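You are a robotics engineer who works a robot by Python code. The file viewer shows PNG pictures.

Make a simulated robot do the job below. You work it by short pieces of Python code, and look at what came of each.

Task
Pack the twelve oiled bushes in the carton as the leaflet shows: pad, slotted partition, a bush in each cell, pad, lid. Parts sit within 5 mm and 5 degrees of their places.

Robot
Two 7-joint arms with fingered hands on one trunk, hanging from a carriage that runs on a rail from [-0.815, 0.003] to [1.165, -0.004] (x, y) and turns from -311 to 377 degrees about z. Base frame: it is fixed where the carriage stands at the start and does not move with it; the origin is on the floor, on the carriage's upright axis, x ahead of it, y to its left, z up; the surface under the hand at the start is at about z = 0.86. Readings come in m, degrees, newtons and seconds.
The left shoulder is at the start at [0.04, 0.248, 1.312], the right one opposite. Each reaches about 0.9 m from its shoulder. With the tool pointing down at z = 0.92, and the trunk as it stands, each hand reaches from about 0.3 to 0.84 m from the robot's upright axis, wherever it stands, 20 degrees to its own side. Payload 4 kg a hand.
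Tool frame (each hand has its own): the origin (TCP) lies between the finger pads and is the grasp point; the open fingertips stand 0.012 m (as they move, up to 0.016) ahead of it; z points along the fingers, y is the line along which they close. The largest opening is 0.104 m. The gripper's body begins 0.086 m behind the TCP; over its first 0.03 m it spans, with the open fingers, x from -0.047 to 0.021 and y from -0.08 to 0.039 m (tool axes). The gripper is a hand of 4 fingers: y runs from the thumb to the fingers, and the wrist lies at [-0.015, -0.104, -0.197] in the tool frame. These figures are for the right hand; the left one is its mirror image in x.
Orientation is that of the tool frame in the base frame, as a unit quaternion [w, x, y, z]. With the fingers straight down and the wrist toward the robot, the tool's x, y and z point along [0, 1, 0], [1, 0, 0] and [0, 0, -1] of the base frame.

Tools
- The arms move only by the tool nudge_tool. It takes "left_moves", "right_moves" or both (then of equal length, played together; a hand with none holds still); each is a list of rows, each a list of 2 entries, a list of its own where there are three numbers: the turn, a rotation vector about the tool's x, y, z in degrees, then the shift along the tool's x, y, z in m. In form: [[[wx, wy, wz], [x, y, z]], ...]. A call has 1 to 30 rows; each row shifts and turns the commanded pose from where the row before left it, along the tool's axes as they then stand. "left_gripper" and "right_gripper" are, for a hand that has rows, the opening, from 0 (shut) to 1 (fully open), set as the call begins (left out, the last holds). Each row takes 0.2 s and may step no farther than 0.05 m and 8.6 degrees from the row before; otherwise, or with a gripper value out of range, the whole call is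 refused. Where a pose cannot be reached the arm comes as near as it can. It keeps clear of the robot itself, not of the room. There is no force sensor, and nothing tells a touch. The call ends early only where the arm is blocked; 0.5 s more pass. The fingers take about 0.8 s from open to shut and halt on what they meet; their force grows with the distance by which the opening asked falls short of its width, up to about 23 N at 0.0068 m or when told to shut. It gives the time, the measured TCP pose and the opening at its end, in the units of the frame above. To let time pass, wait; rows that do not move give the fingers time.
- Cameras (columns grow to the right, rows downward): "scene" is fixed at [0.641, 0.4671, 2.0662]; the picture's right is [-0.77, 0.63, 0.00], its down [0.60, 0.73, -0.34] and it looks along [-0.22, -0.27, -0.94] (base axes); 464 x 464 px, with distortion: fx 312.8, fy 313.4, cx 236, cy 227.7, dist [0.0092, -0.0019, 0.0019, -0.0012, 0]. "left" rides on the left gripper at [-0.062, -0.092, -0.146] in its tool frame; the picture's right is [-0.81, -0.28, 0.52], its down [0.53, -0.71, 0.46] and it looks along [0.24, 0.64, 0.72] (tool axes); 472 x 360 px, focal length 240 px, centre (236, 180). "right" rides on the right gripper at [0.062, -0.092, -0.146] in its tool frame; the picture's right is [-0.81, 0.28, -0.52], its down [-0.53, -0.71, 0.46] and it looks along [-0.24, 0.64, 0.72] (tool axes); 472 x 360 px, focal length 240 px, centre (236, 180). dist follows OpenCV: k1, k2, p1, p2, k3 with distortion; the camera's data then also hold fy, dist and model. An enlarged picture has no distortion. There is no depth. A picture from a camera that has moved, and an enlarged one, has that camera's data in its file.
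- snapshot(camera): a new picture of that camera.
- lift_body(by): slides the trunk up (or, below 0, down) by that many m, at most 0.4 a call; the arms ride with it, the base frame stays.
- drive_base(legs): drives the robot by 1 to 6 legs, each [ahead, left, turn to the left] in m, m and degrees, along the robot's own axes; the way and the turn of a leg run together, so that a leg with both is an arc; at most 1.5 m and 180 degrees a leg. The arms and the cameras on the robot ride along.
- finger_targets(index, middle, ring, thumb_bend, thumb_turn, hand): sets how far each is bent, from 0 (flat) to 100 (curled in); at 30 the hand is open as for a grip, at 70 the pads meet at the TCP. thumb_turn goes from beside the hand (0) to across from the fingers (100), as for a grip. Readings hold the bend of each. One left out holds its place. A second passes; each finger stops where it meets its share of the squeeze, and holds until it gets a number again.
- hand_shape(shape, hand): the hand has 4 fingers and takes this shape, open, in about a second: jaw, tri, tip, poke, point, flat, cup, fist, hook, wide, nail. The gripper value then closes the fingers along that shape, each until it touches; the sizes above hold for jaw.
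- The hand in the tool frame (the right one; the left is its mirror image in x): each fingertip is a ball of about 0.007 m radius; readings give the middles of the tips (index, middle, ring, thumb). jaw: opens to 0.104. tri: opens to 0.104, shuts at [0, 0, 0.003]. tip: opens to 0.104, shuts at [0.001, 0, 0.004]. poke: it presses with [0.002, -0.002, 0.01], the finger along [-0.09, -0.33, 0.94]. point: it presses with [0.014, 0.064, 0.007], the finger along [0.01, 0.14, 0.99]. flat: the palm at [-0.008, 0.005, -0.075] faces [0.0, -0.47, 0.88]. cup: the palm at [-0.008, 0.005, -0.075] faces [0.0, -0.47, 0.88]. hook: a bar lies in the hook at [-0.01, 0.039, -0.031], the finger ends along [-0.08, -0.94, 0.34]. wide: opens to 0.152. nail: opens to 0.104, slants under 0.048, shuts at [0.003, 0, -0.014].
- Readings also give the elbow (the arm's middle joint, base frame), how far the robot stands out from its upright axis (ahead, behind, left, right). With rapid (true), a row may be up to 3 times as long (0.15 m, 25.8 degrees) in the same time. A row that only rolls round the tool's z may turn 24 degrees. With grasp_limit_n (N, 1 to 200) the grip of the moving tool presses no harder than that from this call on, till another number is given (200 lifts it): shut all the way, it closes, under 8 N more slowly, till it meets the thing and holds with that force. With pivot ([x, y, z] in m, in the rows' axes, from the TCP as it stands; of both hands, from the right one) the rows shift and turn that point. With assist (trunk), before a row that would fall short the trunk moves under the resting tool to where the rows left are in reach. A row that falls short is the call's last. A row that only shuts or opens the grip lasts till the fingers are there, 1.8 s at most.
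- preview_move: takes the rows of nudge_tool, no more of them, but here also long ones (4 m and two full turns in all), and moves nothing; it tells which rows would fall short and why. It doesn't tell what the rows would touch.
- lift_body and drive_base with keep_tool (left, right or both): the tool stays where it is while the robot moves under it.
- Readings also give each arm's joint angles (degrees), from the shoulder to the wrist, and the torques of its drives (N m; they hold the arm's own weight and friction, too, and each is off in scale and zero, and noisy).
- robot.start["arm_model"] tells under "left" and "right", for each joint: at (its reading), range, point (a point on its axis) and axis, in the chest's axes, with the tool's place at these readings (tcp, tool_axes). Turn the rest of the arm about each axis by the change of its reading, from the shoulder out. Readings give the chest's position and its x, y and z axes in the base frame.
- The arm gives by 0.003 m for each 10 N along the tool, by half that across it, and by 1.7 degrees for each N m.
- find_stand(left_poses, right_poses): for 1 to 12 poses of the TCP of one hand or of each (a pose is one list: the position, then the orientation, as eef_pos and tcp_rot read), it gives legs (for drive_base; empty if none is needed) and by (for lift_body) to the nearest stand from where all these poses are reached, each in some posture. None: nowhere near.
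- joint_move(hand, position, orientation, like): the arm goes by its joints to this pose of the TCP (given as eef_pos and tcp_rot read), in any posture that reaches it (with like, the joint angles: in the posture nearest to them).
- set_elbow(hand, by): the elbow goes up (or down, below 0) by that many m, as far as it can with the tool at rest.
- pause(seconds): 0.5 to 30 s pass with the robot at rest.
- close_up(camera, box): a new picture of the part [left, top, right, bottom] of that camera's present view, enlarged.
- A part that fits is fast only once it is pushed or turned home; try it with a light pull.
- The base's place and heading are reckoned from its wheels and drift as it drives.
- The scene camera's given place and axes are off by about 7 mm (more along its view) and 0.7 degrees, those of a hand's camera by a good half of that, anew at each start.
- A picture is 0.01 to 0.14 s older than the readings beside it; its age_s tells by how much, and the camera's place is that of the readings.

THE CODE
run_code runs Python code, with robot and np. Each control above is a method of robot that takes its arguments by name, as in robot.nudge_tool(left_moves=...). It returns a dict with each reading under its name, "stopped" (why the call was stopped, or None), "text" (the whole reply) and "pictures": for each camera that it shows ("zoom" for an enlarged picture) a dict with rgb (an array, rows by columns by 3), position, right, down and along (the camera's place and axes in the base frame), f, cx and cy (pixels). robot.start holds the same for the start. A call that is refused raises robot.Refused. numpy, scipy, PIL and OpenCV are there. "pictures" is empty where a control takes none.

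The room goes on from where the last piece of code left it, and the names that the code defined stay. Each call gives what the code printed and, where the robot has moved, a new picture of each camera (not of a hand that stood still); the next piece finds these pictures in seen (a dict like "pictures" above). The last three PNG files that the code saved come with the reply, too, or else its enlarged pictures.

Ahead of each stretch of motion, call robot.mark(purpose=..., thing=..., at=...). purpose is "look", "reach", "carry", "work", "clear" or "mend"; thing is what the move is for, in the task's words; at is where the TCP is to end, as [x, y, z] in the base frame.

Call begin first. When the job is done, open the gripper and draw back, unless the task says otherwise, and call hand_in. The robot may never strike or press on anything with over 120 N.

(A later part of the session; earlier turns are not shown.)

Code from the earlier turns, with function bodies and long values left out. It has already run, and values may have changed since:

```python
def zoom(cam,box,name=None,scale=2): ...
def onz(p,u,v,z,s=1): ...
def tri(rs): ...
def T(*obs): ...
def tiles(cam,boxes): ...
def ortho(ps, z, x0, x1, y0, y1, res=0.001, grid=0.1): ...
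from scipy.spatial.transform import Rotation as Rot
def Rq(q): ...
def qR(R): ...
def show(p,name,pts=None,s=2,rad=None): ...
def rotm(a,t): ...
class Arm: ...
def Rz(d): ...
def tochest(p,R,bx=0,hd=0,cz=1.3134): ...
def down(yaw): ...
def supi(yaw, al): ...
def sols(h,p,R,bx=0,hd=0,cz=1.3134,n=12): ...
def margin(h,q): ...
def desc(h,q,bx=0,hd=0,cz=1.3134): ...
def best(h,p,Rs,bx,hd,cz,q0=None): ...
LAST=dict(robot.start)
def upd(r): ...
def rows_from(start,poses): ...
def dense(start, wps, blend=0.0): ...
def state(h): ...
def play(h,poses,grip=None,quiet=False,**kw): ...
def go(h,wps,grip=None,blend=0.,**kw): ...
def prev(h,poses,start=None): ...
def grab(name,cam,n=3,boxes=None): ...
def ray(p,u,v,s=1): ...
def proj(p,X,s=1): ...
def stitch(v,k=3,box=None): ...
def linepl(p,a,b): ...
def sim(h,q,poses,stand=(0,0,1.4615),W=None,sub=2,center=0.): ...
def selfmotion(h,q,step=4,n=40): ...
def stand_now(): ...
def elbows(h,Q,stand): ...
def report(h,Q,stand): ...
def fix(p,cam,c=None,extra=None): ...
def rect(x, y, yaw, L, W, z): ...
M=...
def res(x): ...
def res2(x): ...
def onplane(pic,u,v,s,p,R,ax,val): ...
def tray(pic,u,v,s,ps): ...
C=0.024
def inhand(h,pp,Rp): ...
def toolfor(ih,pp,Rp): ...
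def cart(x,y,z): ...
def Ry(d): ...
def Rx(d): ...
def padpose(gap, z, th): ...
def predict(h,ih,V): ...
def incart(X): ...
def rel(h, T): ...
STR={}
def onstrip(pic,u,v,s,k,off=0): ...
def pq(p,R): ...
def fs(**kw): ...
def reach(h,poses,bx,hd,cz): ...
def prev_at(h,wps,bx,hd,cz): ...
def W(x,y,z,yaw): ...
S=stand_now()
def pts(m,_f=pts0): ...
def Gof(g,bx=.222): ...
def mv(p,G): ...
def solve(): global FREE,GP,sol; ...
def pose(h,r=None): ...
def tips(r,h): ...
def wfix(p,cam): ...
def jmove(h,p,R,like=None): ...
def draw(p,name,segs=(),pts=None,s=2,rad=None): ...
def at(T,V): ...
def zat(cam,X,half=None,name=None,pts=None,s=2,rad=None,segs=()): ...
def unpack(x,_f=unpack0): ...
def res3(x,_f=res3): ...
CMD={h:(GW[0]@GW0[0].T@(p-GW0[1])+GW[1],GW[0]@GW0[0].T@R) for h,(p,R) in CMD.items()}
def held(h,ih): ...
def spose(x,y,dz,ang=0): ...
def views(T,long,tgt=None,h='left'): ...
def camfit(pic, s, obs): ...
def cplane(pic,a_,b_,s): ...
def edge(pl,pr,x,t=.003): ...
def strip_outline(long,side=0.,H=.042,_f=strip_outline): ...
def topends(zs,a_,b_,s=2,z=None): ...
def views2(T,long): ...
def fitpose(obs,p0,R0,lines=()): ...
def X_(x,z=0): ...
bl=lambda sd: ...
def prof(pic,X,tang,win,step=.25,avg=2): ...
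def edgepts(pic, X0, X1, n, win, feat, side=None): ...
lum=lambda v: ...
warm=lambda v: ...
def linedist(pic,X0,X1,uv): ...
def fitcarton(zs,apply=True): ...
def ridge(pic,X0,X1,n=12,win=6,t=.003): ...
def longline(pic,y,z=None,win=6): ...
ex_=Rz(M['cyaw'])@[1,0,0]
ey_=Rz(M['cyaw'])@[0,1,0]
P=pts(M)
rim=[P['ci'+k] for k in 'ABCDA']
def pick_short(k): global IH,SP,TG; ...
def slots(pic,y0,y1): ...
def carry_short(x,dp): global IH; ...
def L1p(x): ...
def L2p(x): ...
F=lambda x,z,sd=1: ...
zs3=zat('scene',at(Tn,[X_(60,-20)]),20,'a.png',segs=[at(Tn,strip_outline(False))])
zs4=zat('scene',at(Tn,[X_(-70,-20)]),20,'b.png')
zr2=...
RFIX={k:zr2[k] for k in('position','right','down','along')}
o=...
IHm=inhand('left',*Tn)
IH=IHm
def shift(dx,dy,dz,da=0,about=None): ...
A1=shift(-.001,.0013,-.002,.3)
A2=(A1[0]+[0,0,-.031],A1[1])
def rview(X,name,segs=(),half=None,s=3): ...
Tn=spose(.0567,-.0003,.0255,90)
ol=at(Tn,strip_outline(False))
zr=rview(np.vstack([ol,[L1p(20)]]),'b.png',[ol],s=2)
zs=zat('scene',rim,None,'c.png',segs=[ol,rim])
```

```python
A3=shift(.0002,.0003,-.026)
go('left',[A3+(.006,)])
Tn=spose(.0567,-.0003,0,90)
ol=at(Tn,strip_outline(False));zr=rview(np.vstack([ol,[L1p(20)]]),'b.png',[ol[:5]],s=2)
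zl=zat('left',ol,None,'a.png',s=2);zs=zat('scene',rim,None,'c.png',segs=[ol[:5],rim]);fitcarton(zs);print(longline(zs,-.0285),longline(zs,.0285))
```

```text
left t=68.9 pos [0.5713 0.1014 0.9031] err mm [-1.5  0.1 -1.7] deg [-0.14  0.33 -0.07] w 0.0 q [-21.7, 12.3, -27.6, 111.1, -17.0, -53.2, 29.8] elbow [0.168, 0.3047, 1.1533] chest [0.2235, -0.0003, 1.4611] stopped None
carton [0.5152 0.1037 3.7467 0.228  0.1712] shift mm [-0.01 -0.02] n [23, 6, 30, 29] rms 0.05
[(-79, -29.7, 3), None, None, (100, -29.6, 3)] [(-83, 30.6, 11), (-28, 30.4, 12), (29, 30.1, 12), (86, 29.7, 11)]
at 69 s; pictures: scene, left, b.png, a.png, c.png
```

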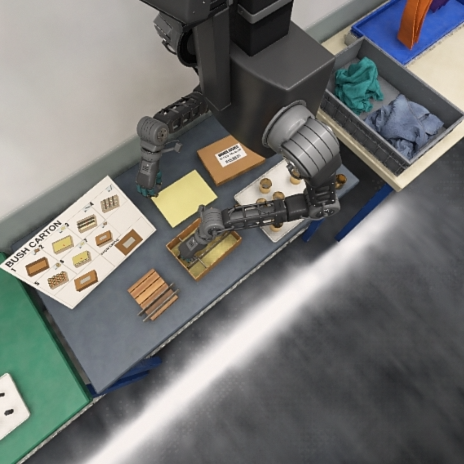

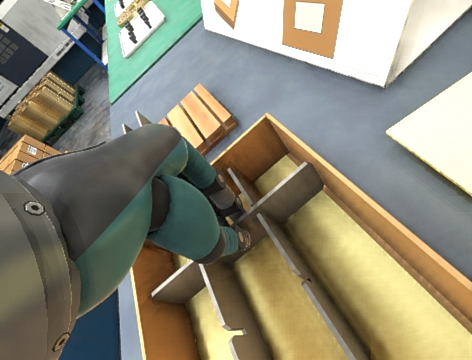

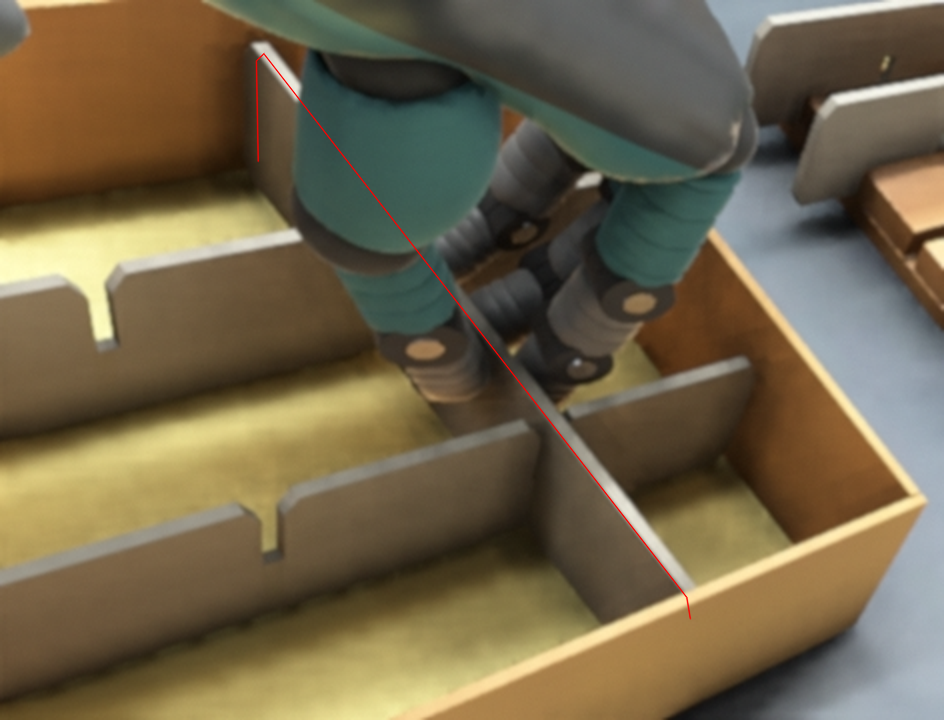

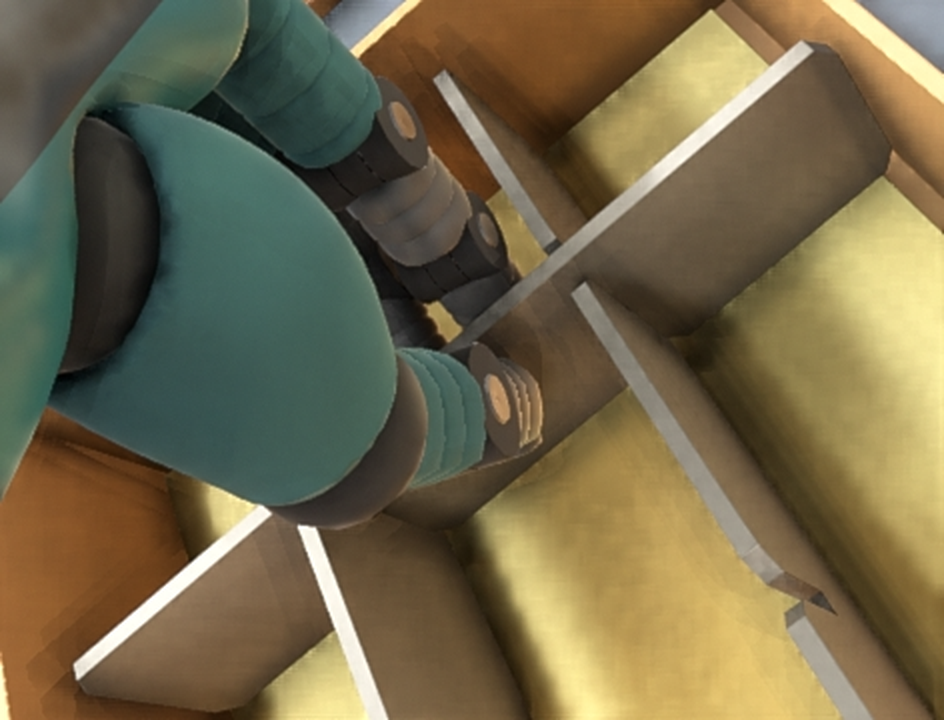

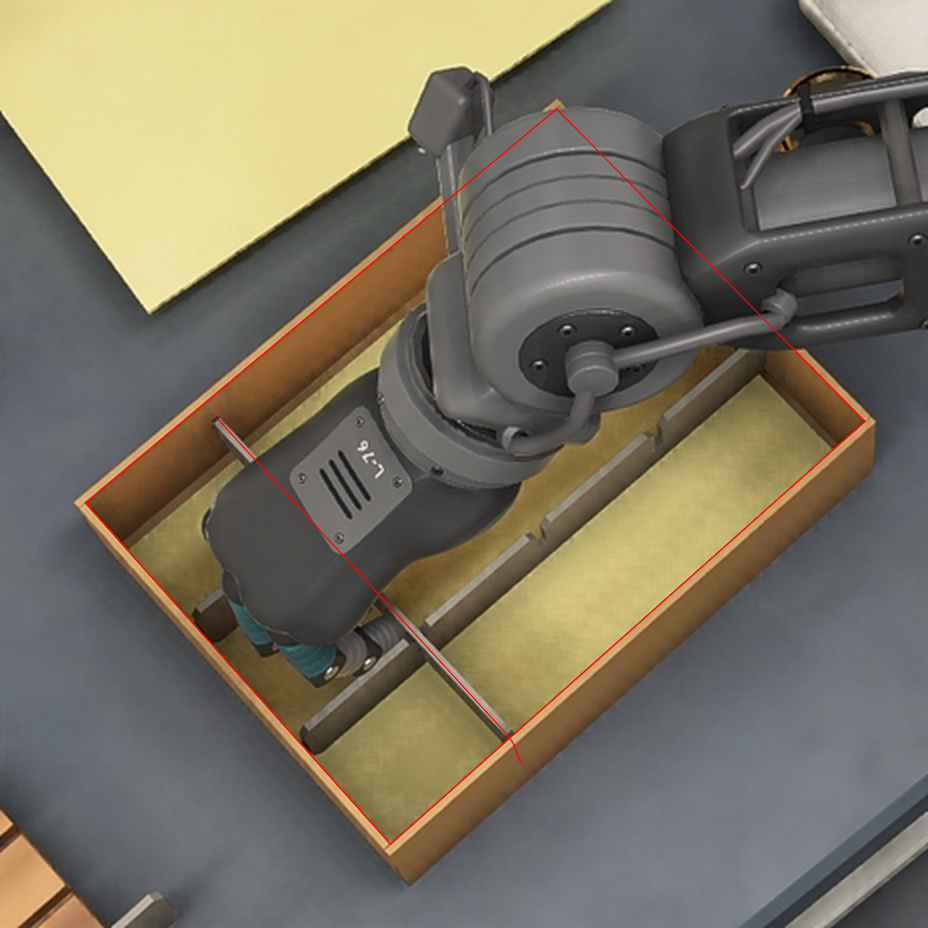

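```python
IH1=IH
def release(thing,g=0.11):
    robot.mark(purpose='clear',thing=thing,at=(CMD['left'][0]+[0,0,.05]).tolist())
    play('left',[CMD['left']],grip=g,quiet=True)
release('short partition strip')
for k in('S2','S3'):STR[k]=(STR[k][0]+[.0015,.002,0],STR[k][1])
pick_short('S2')
zs=zat('scene',rim);print(slots(zs,-.0263,-.0295),slots(zs,.0287,.0274))
```

```text
min elbow y 0.305 z 1.156, min margin 25 at 4 [-18  19 -30 119  -8 -60  26]; end [ 39  20 -46  48  82 -69 -92] elbow [0.48 0.34 1.23]
left t=74.6 pos [0.7698 0.1603 0.902 ] err mm [-0.4 -2.2 -3.6] deg [-0.23 -0.1   0.15] w 0.012 q [37.9, 19.1, -43.1, 47.5, 79.0, -69.7, -92.8] elbow [0.4732, 0.3332, 1.2279] chest [0.2235, -0.0004, 1.4611] stopped None
[[-15.509  -13.8581 -11.5825]
 [  0.9624 -16.6295 -12.3455]
 [ 16.462  -18.4193  -7.914 ]
 [ -5.4716  11.6025 -11.0739]]
[(-84, -25.9, 12), (-28, -26.5, 12), (29, -27.8, 12), (84, -28.9, 12)] [(-84, 29.5, 12), (-28, 29.5, 12), (29, 28.9, 12), (84, 28.4, 12)]
carton [0.5152 0.1037 3.7513 0.228  0.1713] shift mm [0.   0.01] n [30, 30, 30, 30] rms 0.04
[(np.float64(-62.3), np.float64(-52.2)), (np.float64(-5.4), np.float64(4.4)), (np.float64(51.7), np.float64(61.5))] [(np.float64(-62.8), np.float64(-53.0)), (np.float64(-5.8), np.float64(3.8)), (np.float64(50.9), np.float64(60.8))]
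at 75 s; pictures: scene, left, a.png, c.png
```

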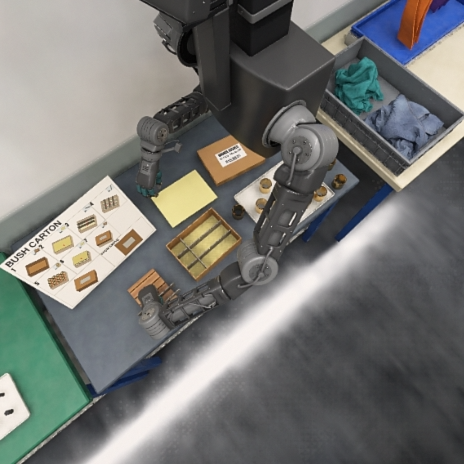

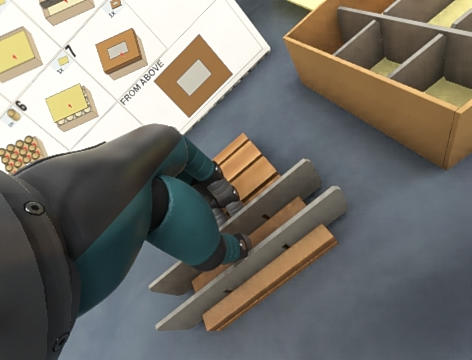

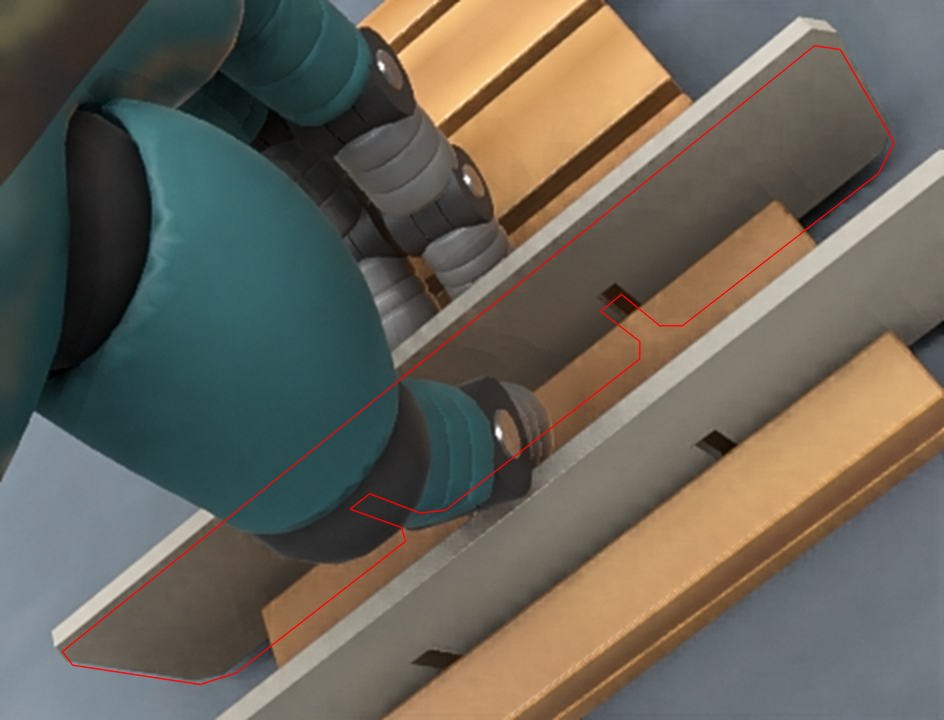

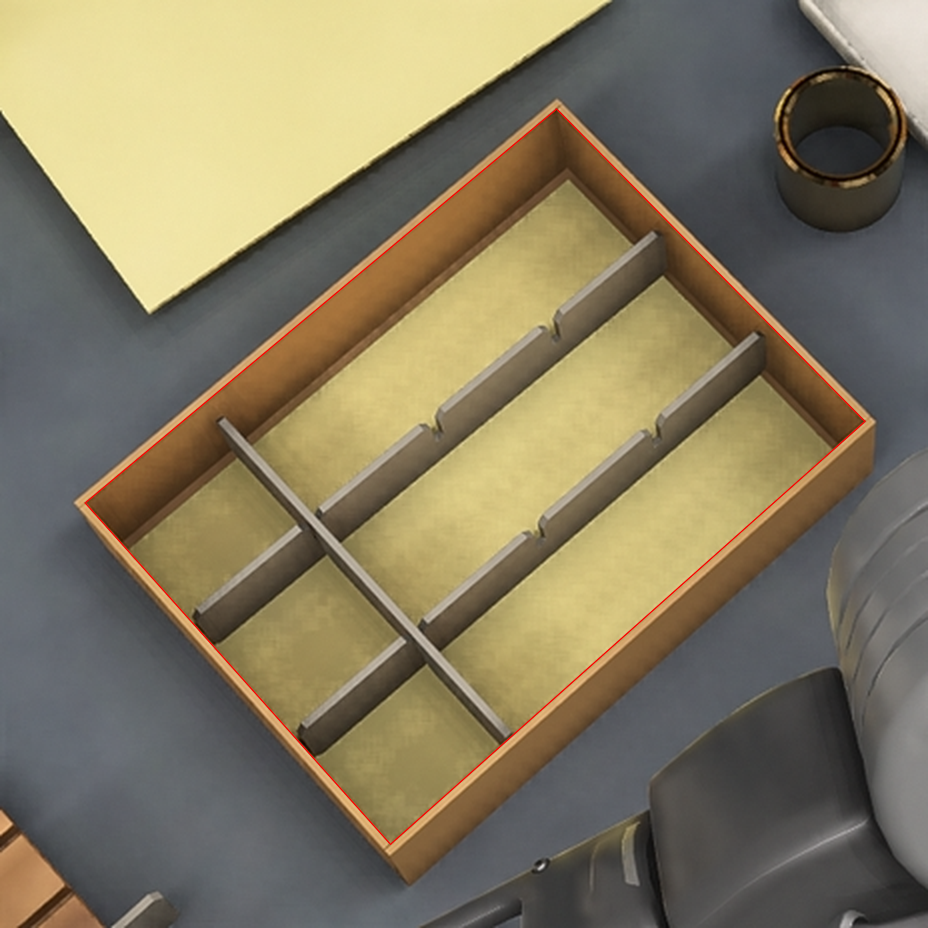

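```python
IHS=(np.array([.0078,-.0015,-.005]),down(-100.8).T@np.eye(3))
def carry_short(x,y,dp):
    global IH,zl,zr,zs3,zs4
    p,R=CMD['left']
    play('left',[(p+dp,R)],grip=0,grasp_limit_n=3,quiet=True)
    IH=IHS
    T1=toolfor(IH,*spose(x,y,.070,90));T2=toolfor(IH,*spose(x,y,.060,90))
    robot.mark(purpose='carry',thing='short partition strip',at=(T2[0]-[0,0,.06]).tolist())
    p,R=CMD['left']
    d=dense(CMD['left'],[(p+[0,0,.024],R,.008),(p+[0,0,.068],R,.025),T1+(.035,7.5),T2+(.01,)],.7)
    print(report('left',sim('left',LAST['left_joint angles'],d,S,center=C),S))
    play('left',d);print(LAST['left_fingertips'])
    Tn=held('left',IH);ol=at(Tn,strip_outline(False))
    zr=rview(ol,'a.png',[ol],s=3);zs3=zat('scene',ol,None,'b.png',segs=[ol],s=3);zl=zat('left',ol,None,'c.png',segs=[at(Tn,strip_outline(False,.0015))])
carry_short(-.0007,.0007,[0,0,0])
```

```text
min elbow y 0.338 z 1.177, min margin 16 at 16 [-25  24 -34 128 -16 -62  34]; end [-27  22 -35 127 -22 -62  39] elbow [0.15 0.35 1.18]
left t=80.9 pos [0.5125 0.0965 0.9615] err mm [-2.5  0.1 -2.1] deg [ 0.01  0.16 -0.18] w 0.0 q [-29.0, 19.7, -32.7, 126.6, -21.0, -60.7, 35.2] elbow [0.1367, 0.3394, 1.1788] chest [0.2235, -0.0002, 1.4613] stopped None
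[[-0.0064, 0.0069, 0.0052], [0.0114, 0.0058, 0.0034], [0.0283, 0.0022, 0.0012], [0.0002, -0.0094, 0.0029]]
at 81 s; pictures: scene, left, a.png, b.png, c.png
```

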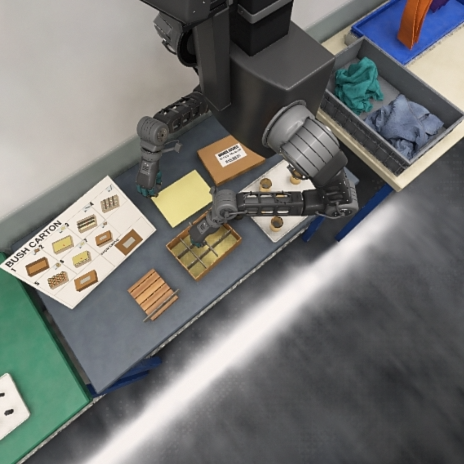

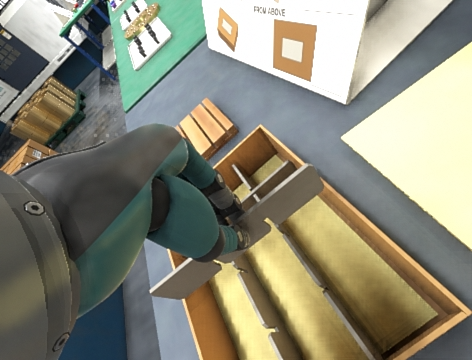

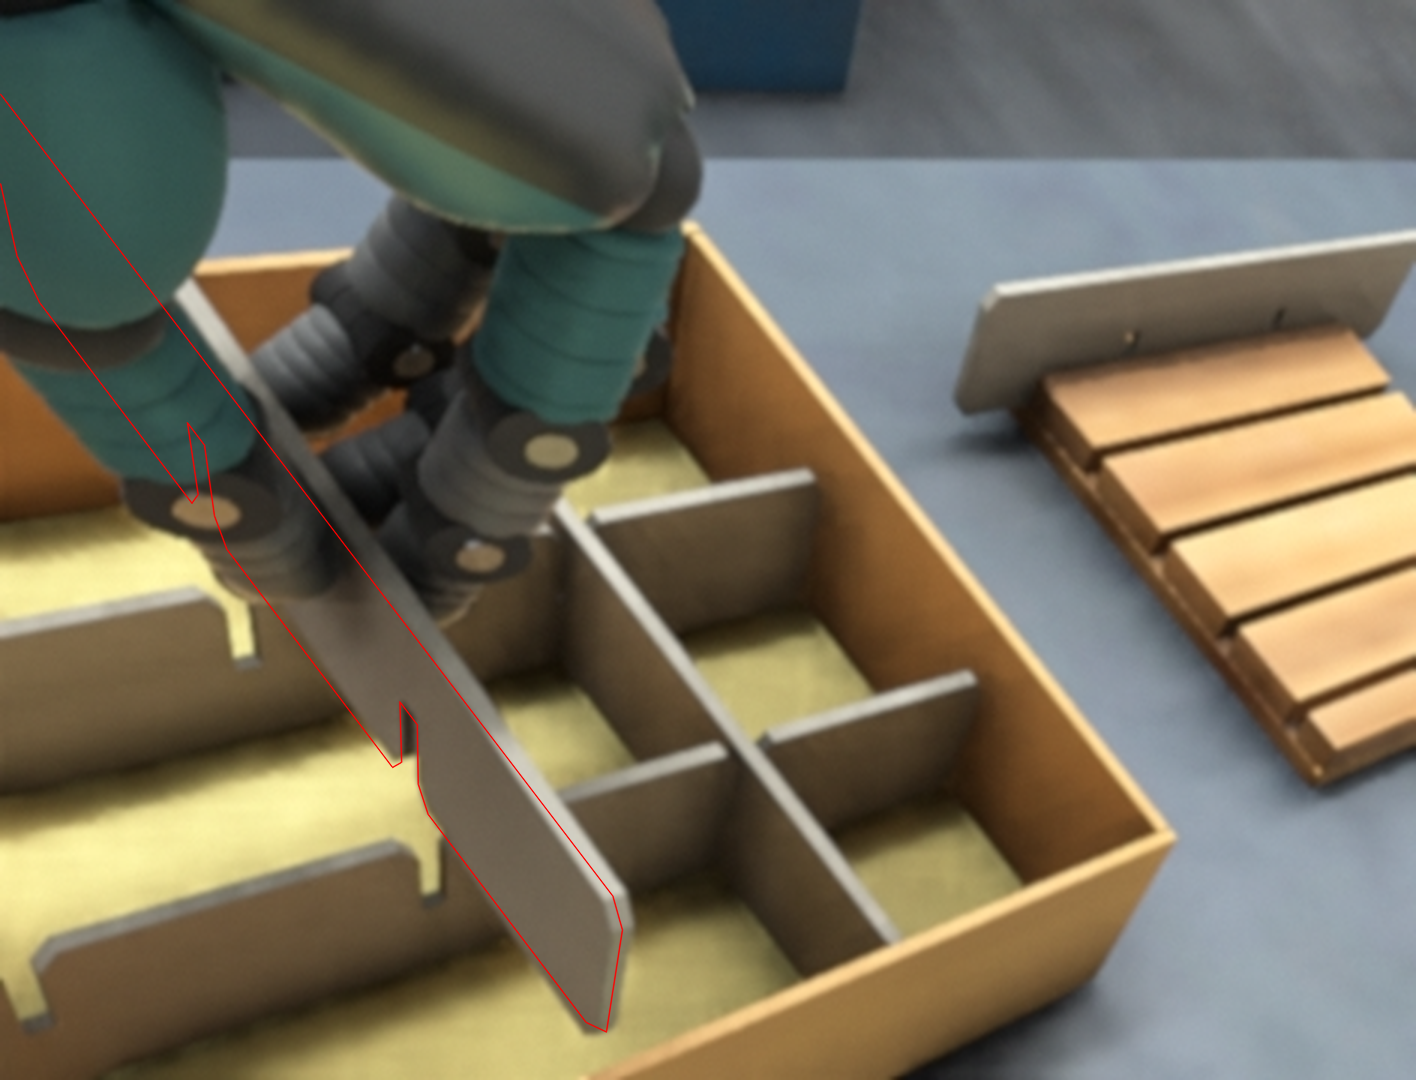

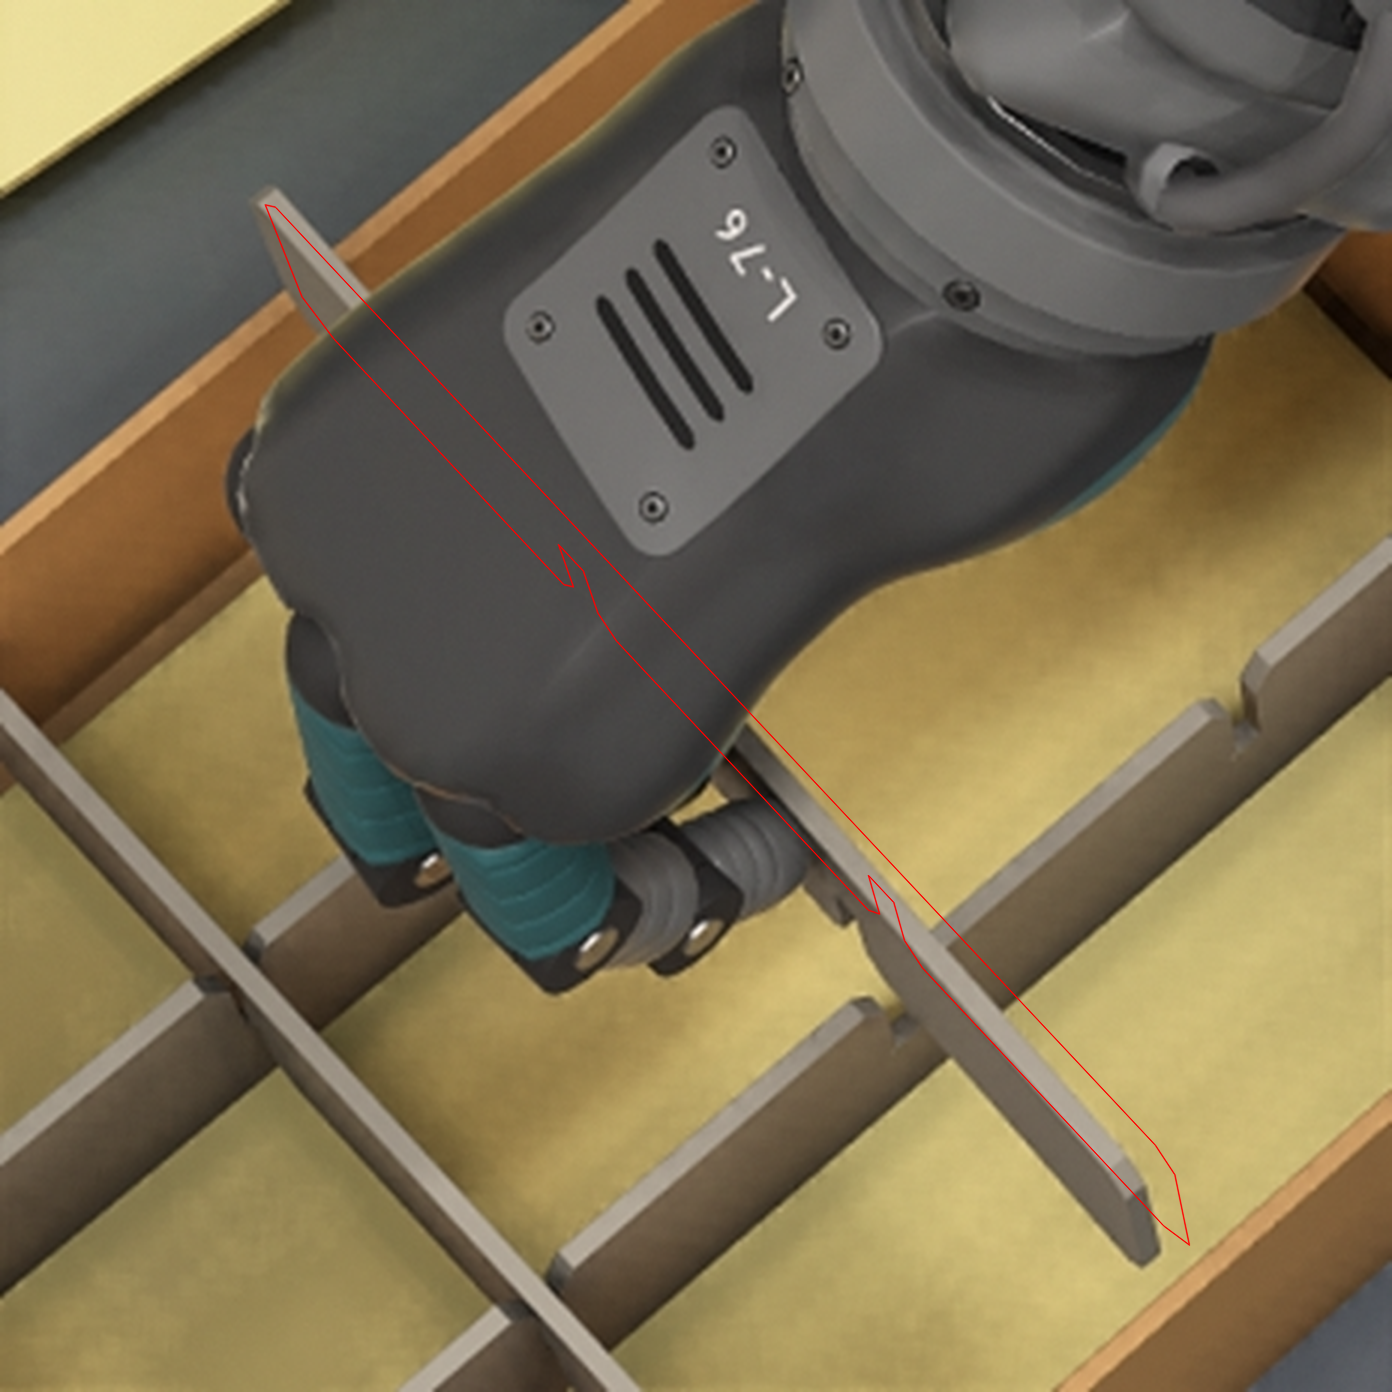

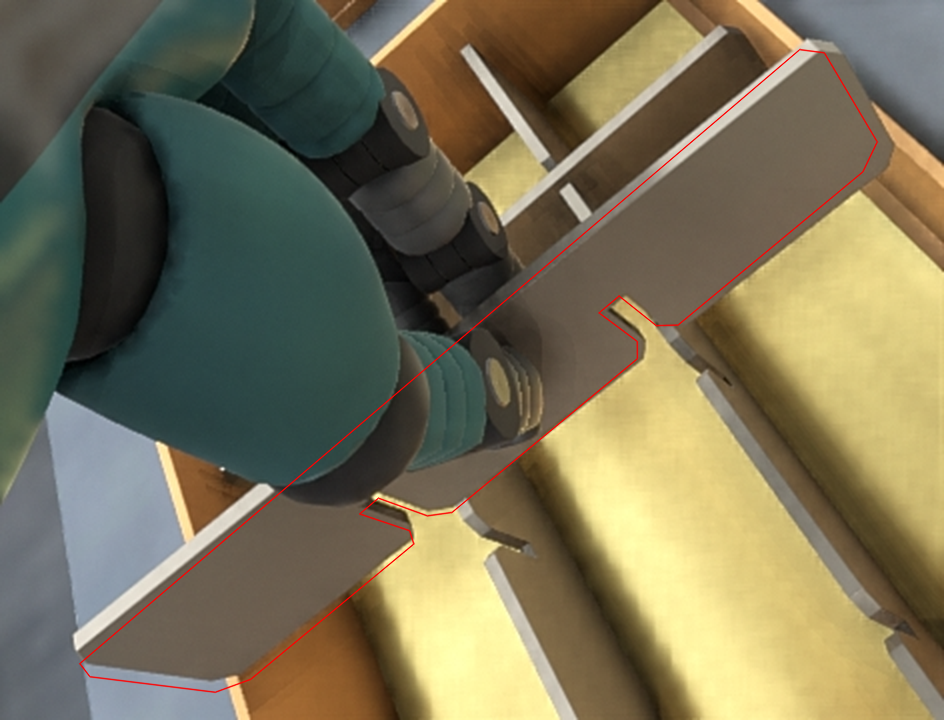

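```python
def sfit(o,ln=()):
    global IH
    Tn=fitpose(o,*held('left',IH),lines=ln);print(incart(Tn[0]),Rot.from_matrix(Rz(-M['cyaw']-90)@Tn[1]).as_euler('ZYX',degrees=True),incart(at(Tn,[X_(-28.5,-42),X_(28.5,-42)])));IH=inhand('left',*Tn);print(IH[0]);return Tn
Tn=sfit([(zr,3,X_(-79.5),620,893),(zr,3,F(-79.5,-42),588,1028),(zr,3,F(-23.5,-42),397,765),(zs3,3,X_(-79.5),273,197),(zs3,3,X_(79.5),1119,1162),(zs3,3,X_(82.5,-5),1138,1191),(zs3,3,X_(82.5,-37),1150,1258)],[(zr,3,X_(-50),X_(50),185,283),(zs3,3,F(0,-42,-1),F(70,-42,-1),905,1000)])
```

```text
res [-0.7 -1.5  0.   5.1 -1.2 -1.4 -7.3 -0.6 -0.9 -0.9 -0.6  0.1  3.7  1.6  3.1 -2.5]
[[-0.0006  0.      0.9686]] [-1.7764  0.0983  0.4905] [[-0.0019 -0.0285  0.9266]
 [-0.0001  0.0284  0.9265]]
[ 0.0074  0.0011 -0.0071]
at 81 s; pictures: none, as the robot has not moved
```

```python
def half(dx,dy,da,ztop,x,y):
    global zl,zr,zs
    A1=shift(dx,dy,-.002,da);A2=(A1[0]+[0,0,.934-ztop+.002],A1[1])
    go('left',[A1+(.002,2.5),A2+(.008,)],blend=.3)
    Tn=spose(x,y,.0255,90);ol=at(Tn,strip_outline(False))
    zr=rview(ol,'b.png',[ol[:5]],s=2);zl=zat('left',ol,None,'a.png',s=2);zs=zat('scene',ol,None,'c.png',segs=[ol[:5]])
half(.0002,.0008,2.1,.9686,-.0007,.0008)
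```

```text
left t=82.3 pos [0.5136 0.0977 0.929 ] err mm [-1.8  0.4  0. ] deg [ 0.08  0.08 -0.33] w 0.0 q [-29.2, 17.9, -32.2, 120.7, -23.8, -56.2, 38.4] elbow [0.1329, 0.3326, 1.1762] chest [0.2235, -0.0003, 1.4612] stopped None
at 82 s; pictures: scene, left, b.png, a.png, c.png
```

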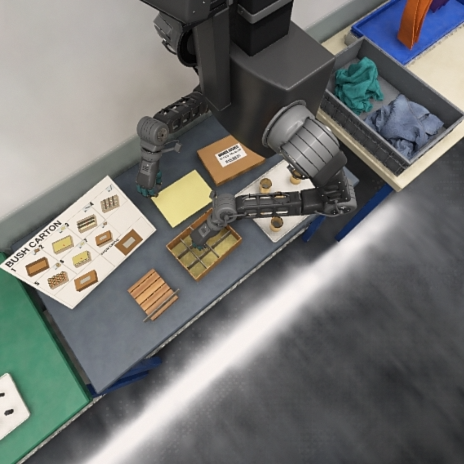

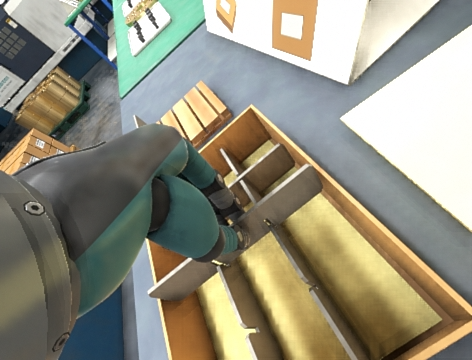

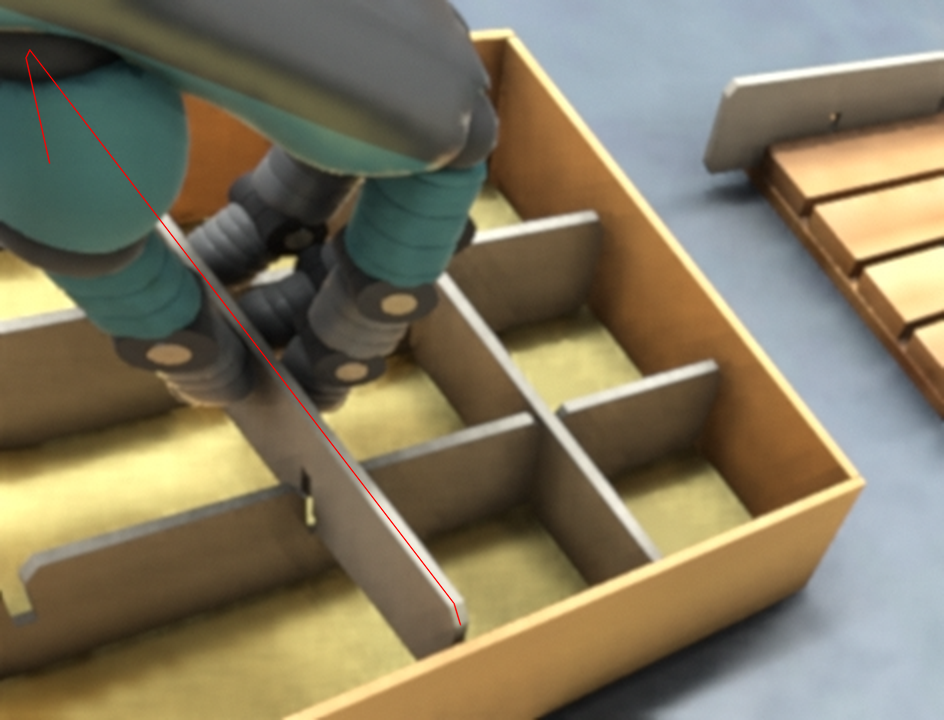

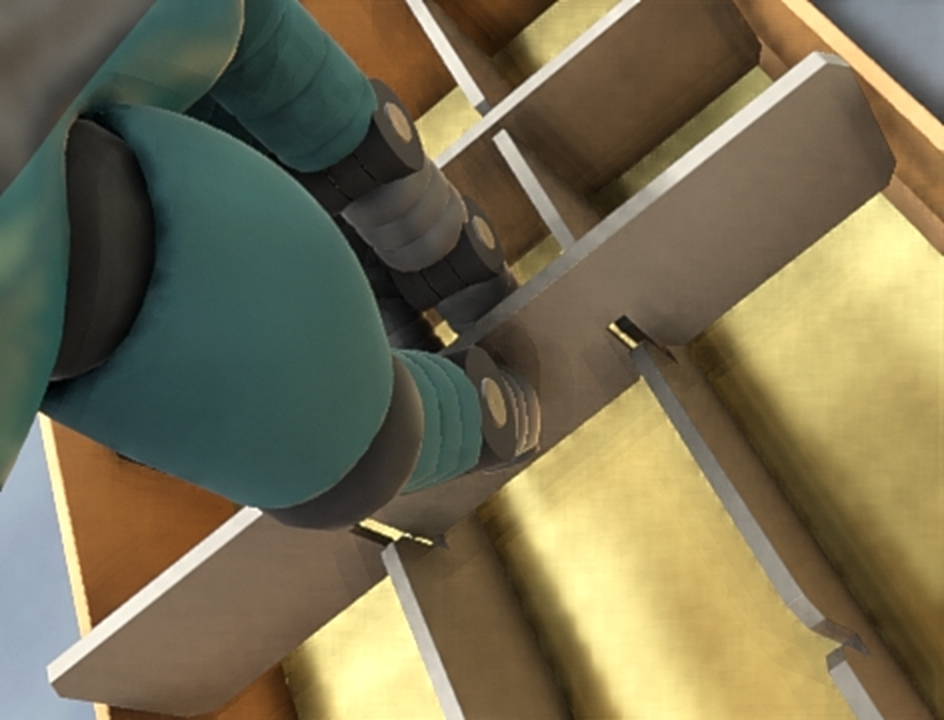

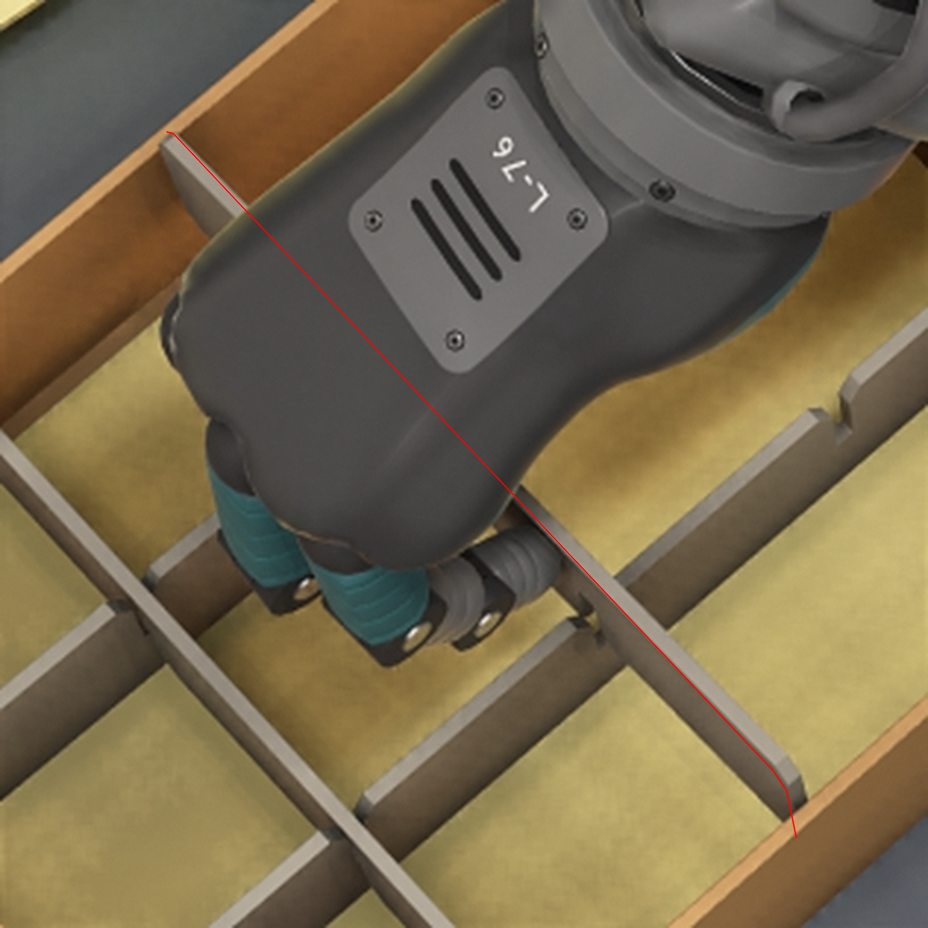

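```python
def seat(dx,dy,dz,x,y):
    global zl,zr,zs
    go('left',[shift(dx,dy,dz)+(.006,)])
    Tn=spose(x,y,0,90);ol=at(Tn,strip_outline(False))
    zr=rview(ol,'b.png',[ol[:5]],s=2);zl=zat('left',ol,None,'a.png',s=2);zs=zat('scene',ol,None,'c.png',segs=[ol[:5]])
seat(0,-.0003,-.0262,-.0007,.0005)
```

```text
left t=83.8 pos [0.514  0.0967 0.9031] err mm [-1.4 -0.3  0.3] deg [ 0.08  0.08 -0.33] w 0.0 q [-28.6, 17.0, -32.2, 115.9, -25.0, -52.5, 39.9] elbow [0.1333, 0.3279, 1.1748] chest [0.2235, -0.0003, 1.4613] stopped None
at 84 s; pictures: scene, left, b.png, a.png, c.png
```

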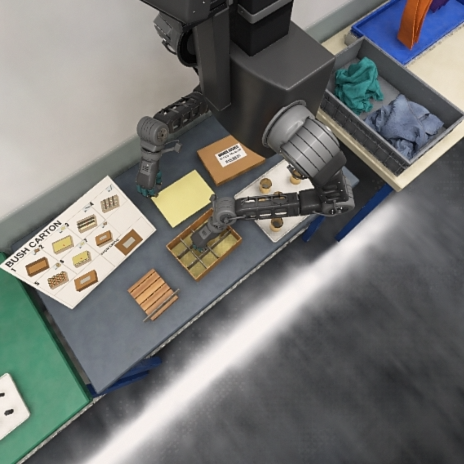

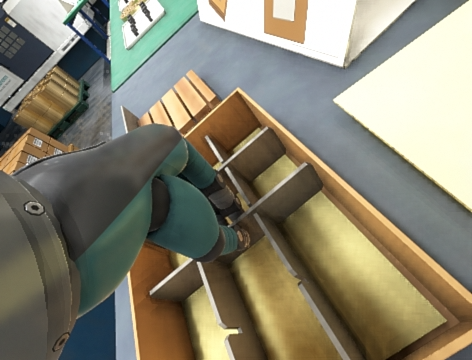

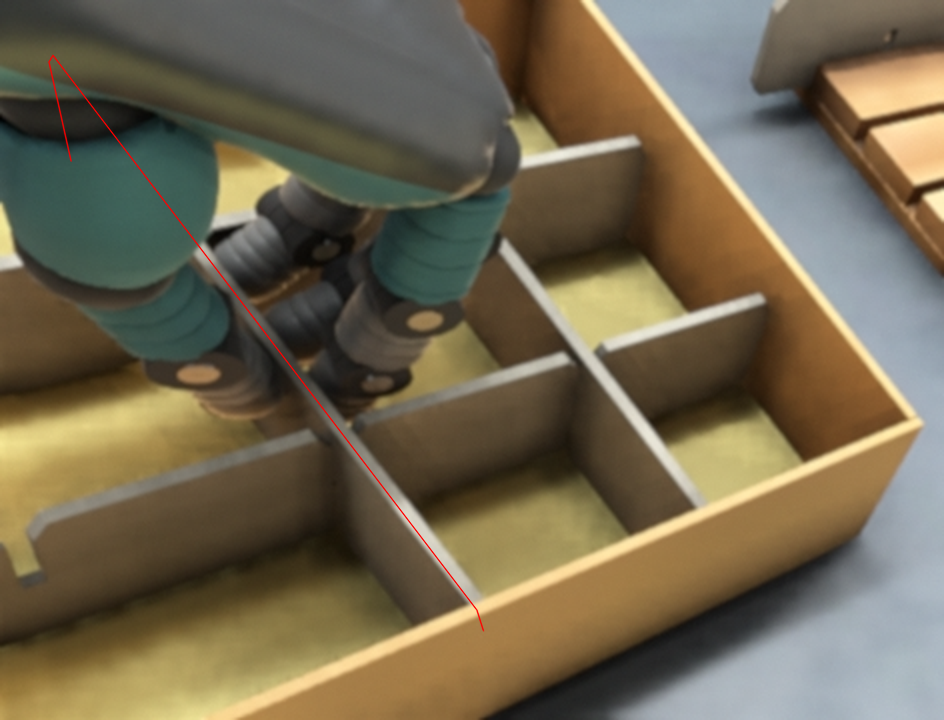

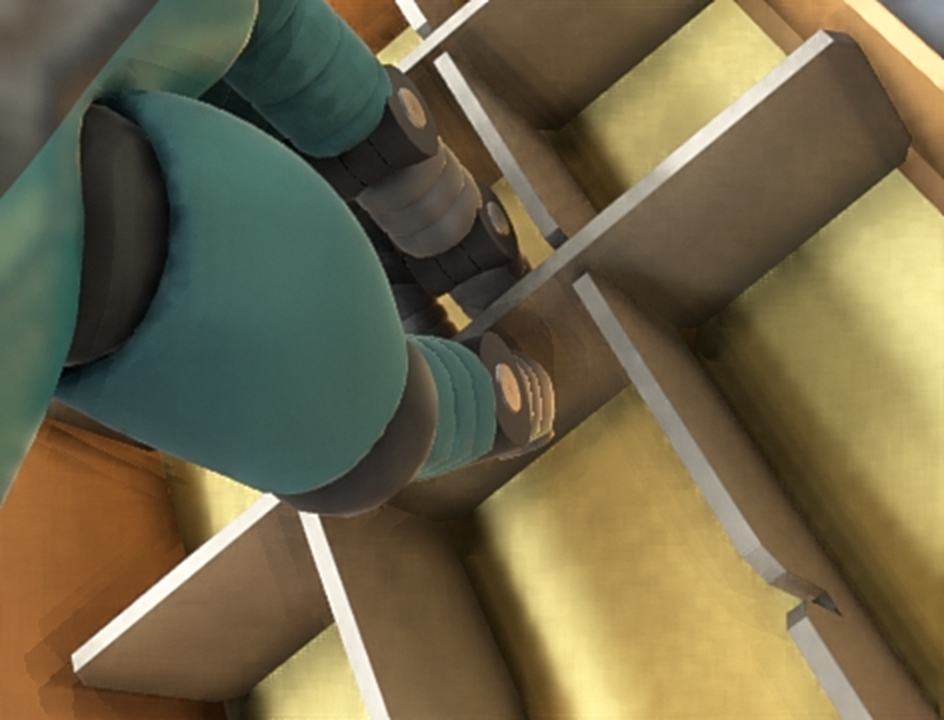

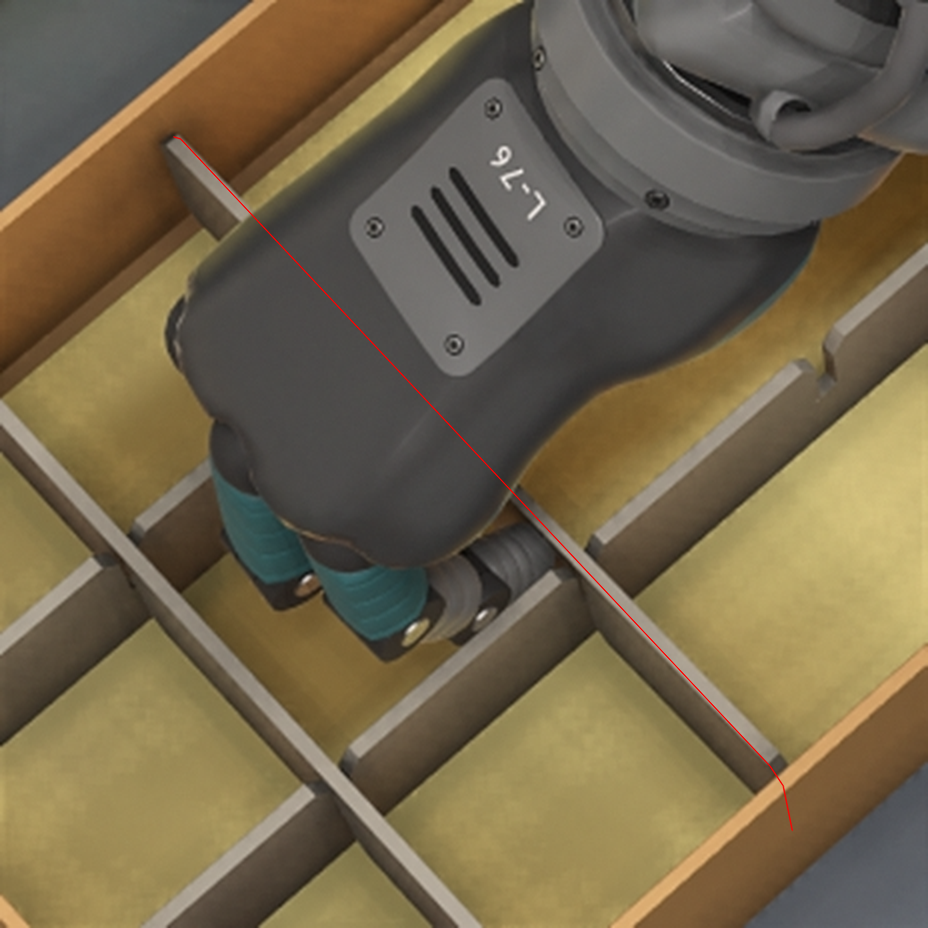

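```python
release('short partition strip')
pick_short('S3')
zs=zat('scene',rim);print(slots(zs,-.026,-.029),slots(zs,.0295,.0284))
```

```text
min elbow y 0.327 z 1.174, min margin 20 at 4 [-25  23 -33 124 -15 -59  34]; end [ 39  24 -48  48  86 -69 -94] elbow [0.47 0.36 1.24]
left t=89.4 pos [0.7678 0.1923 0.9058] err mm [-0.7 -0.2  0.2] deg [0.01 0.11 0.09] w 0.0112 q [39.6, 23.5, -48.3, 47.8, 85.6, -69.1, -94.6] elbow [0.4717, 0.3567, 1.238] chest [0.2235, -0.0005, 1.4623] stopped None
[[-15.6127 -11.508   -8.5093]
 [  1.2962 -14.0567  -8.7435]
 [ 17.5507 -17.6158  -3.9766]
 [ -5.7683  14.4813  -7.6231]]
[(-84, -27.6, 12), (-28, -27.6, 12), (29, -28.0, 12), (85, -28.1, 12)] [(-84, 29.3, 12), (-28, 29.3, 12), (29, 29.1, 12), (85, 29.0, 12)]
carton [0.5151 0.1049 3.7454 0.228  0.1712] shift mm [-0.15  1.22] n [30, 30, 30, 30] rms 0.04
[(np.float64(-59.1), np.float64(-52.4)), (np.float64(-5.6), np.float64(4.1)), (np.float64(51.6), np.float64(61.7))] [(np.float64(-59.6), np.float64(-53.5)), (np.float64(-6.4), np.float64(3.5)), (np.float64(50.9), np.float64(60.6))]
at 89 s; pictures: scene, left, a.png, c.png
```

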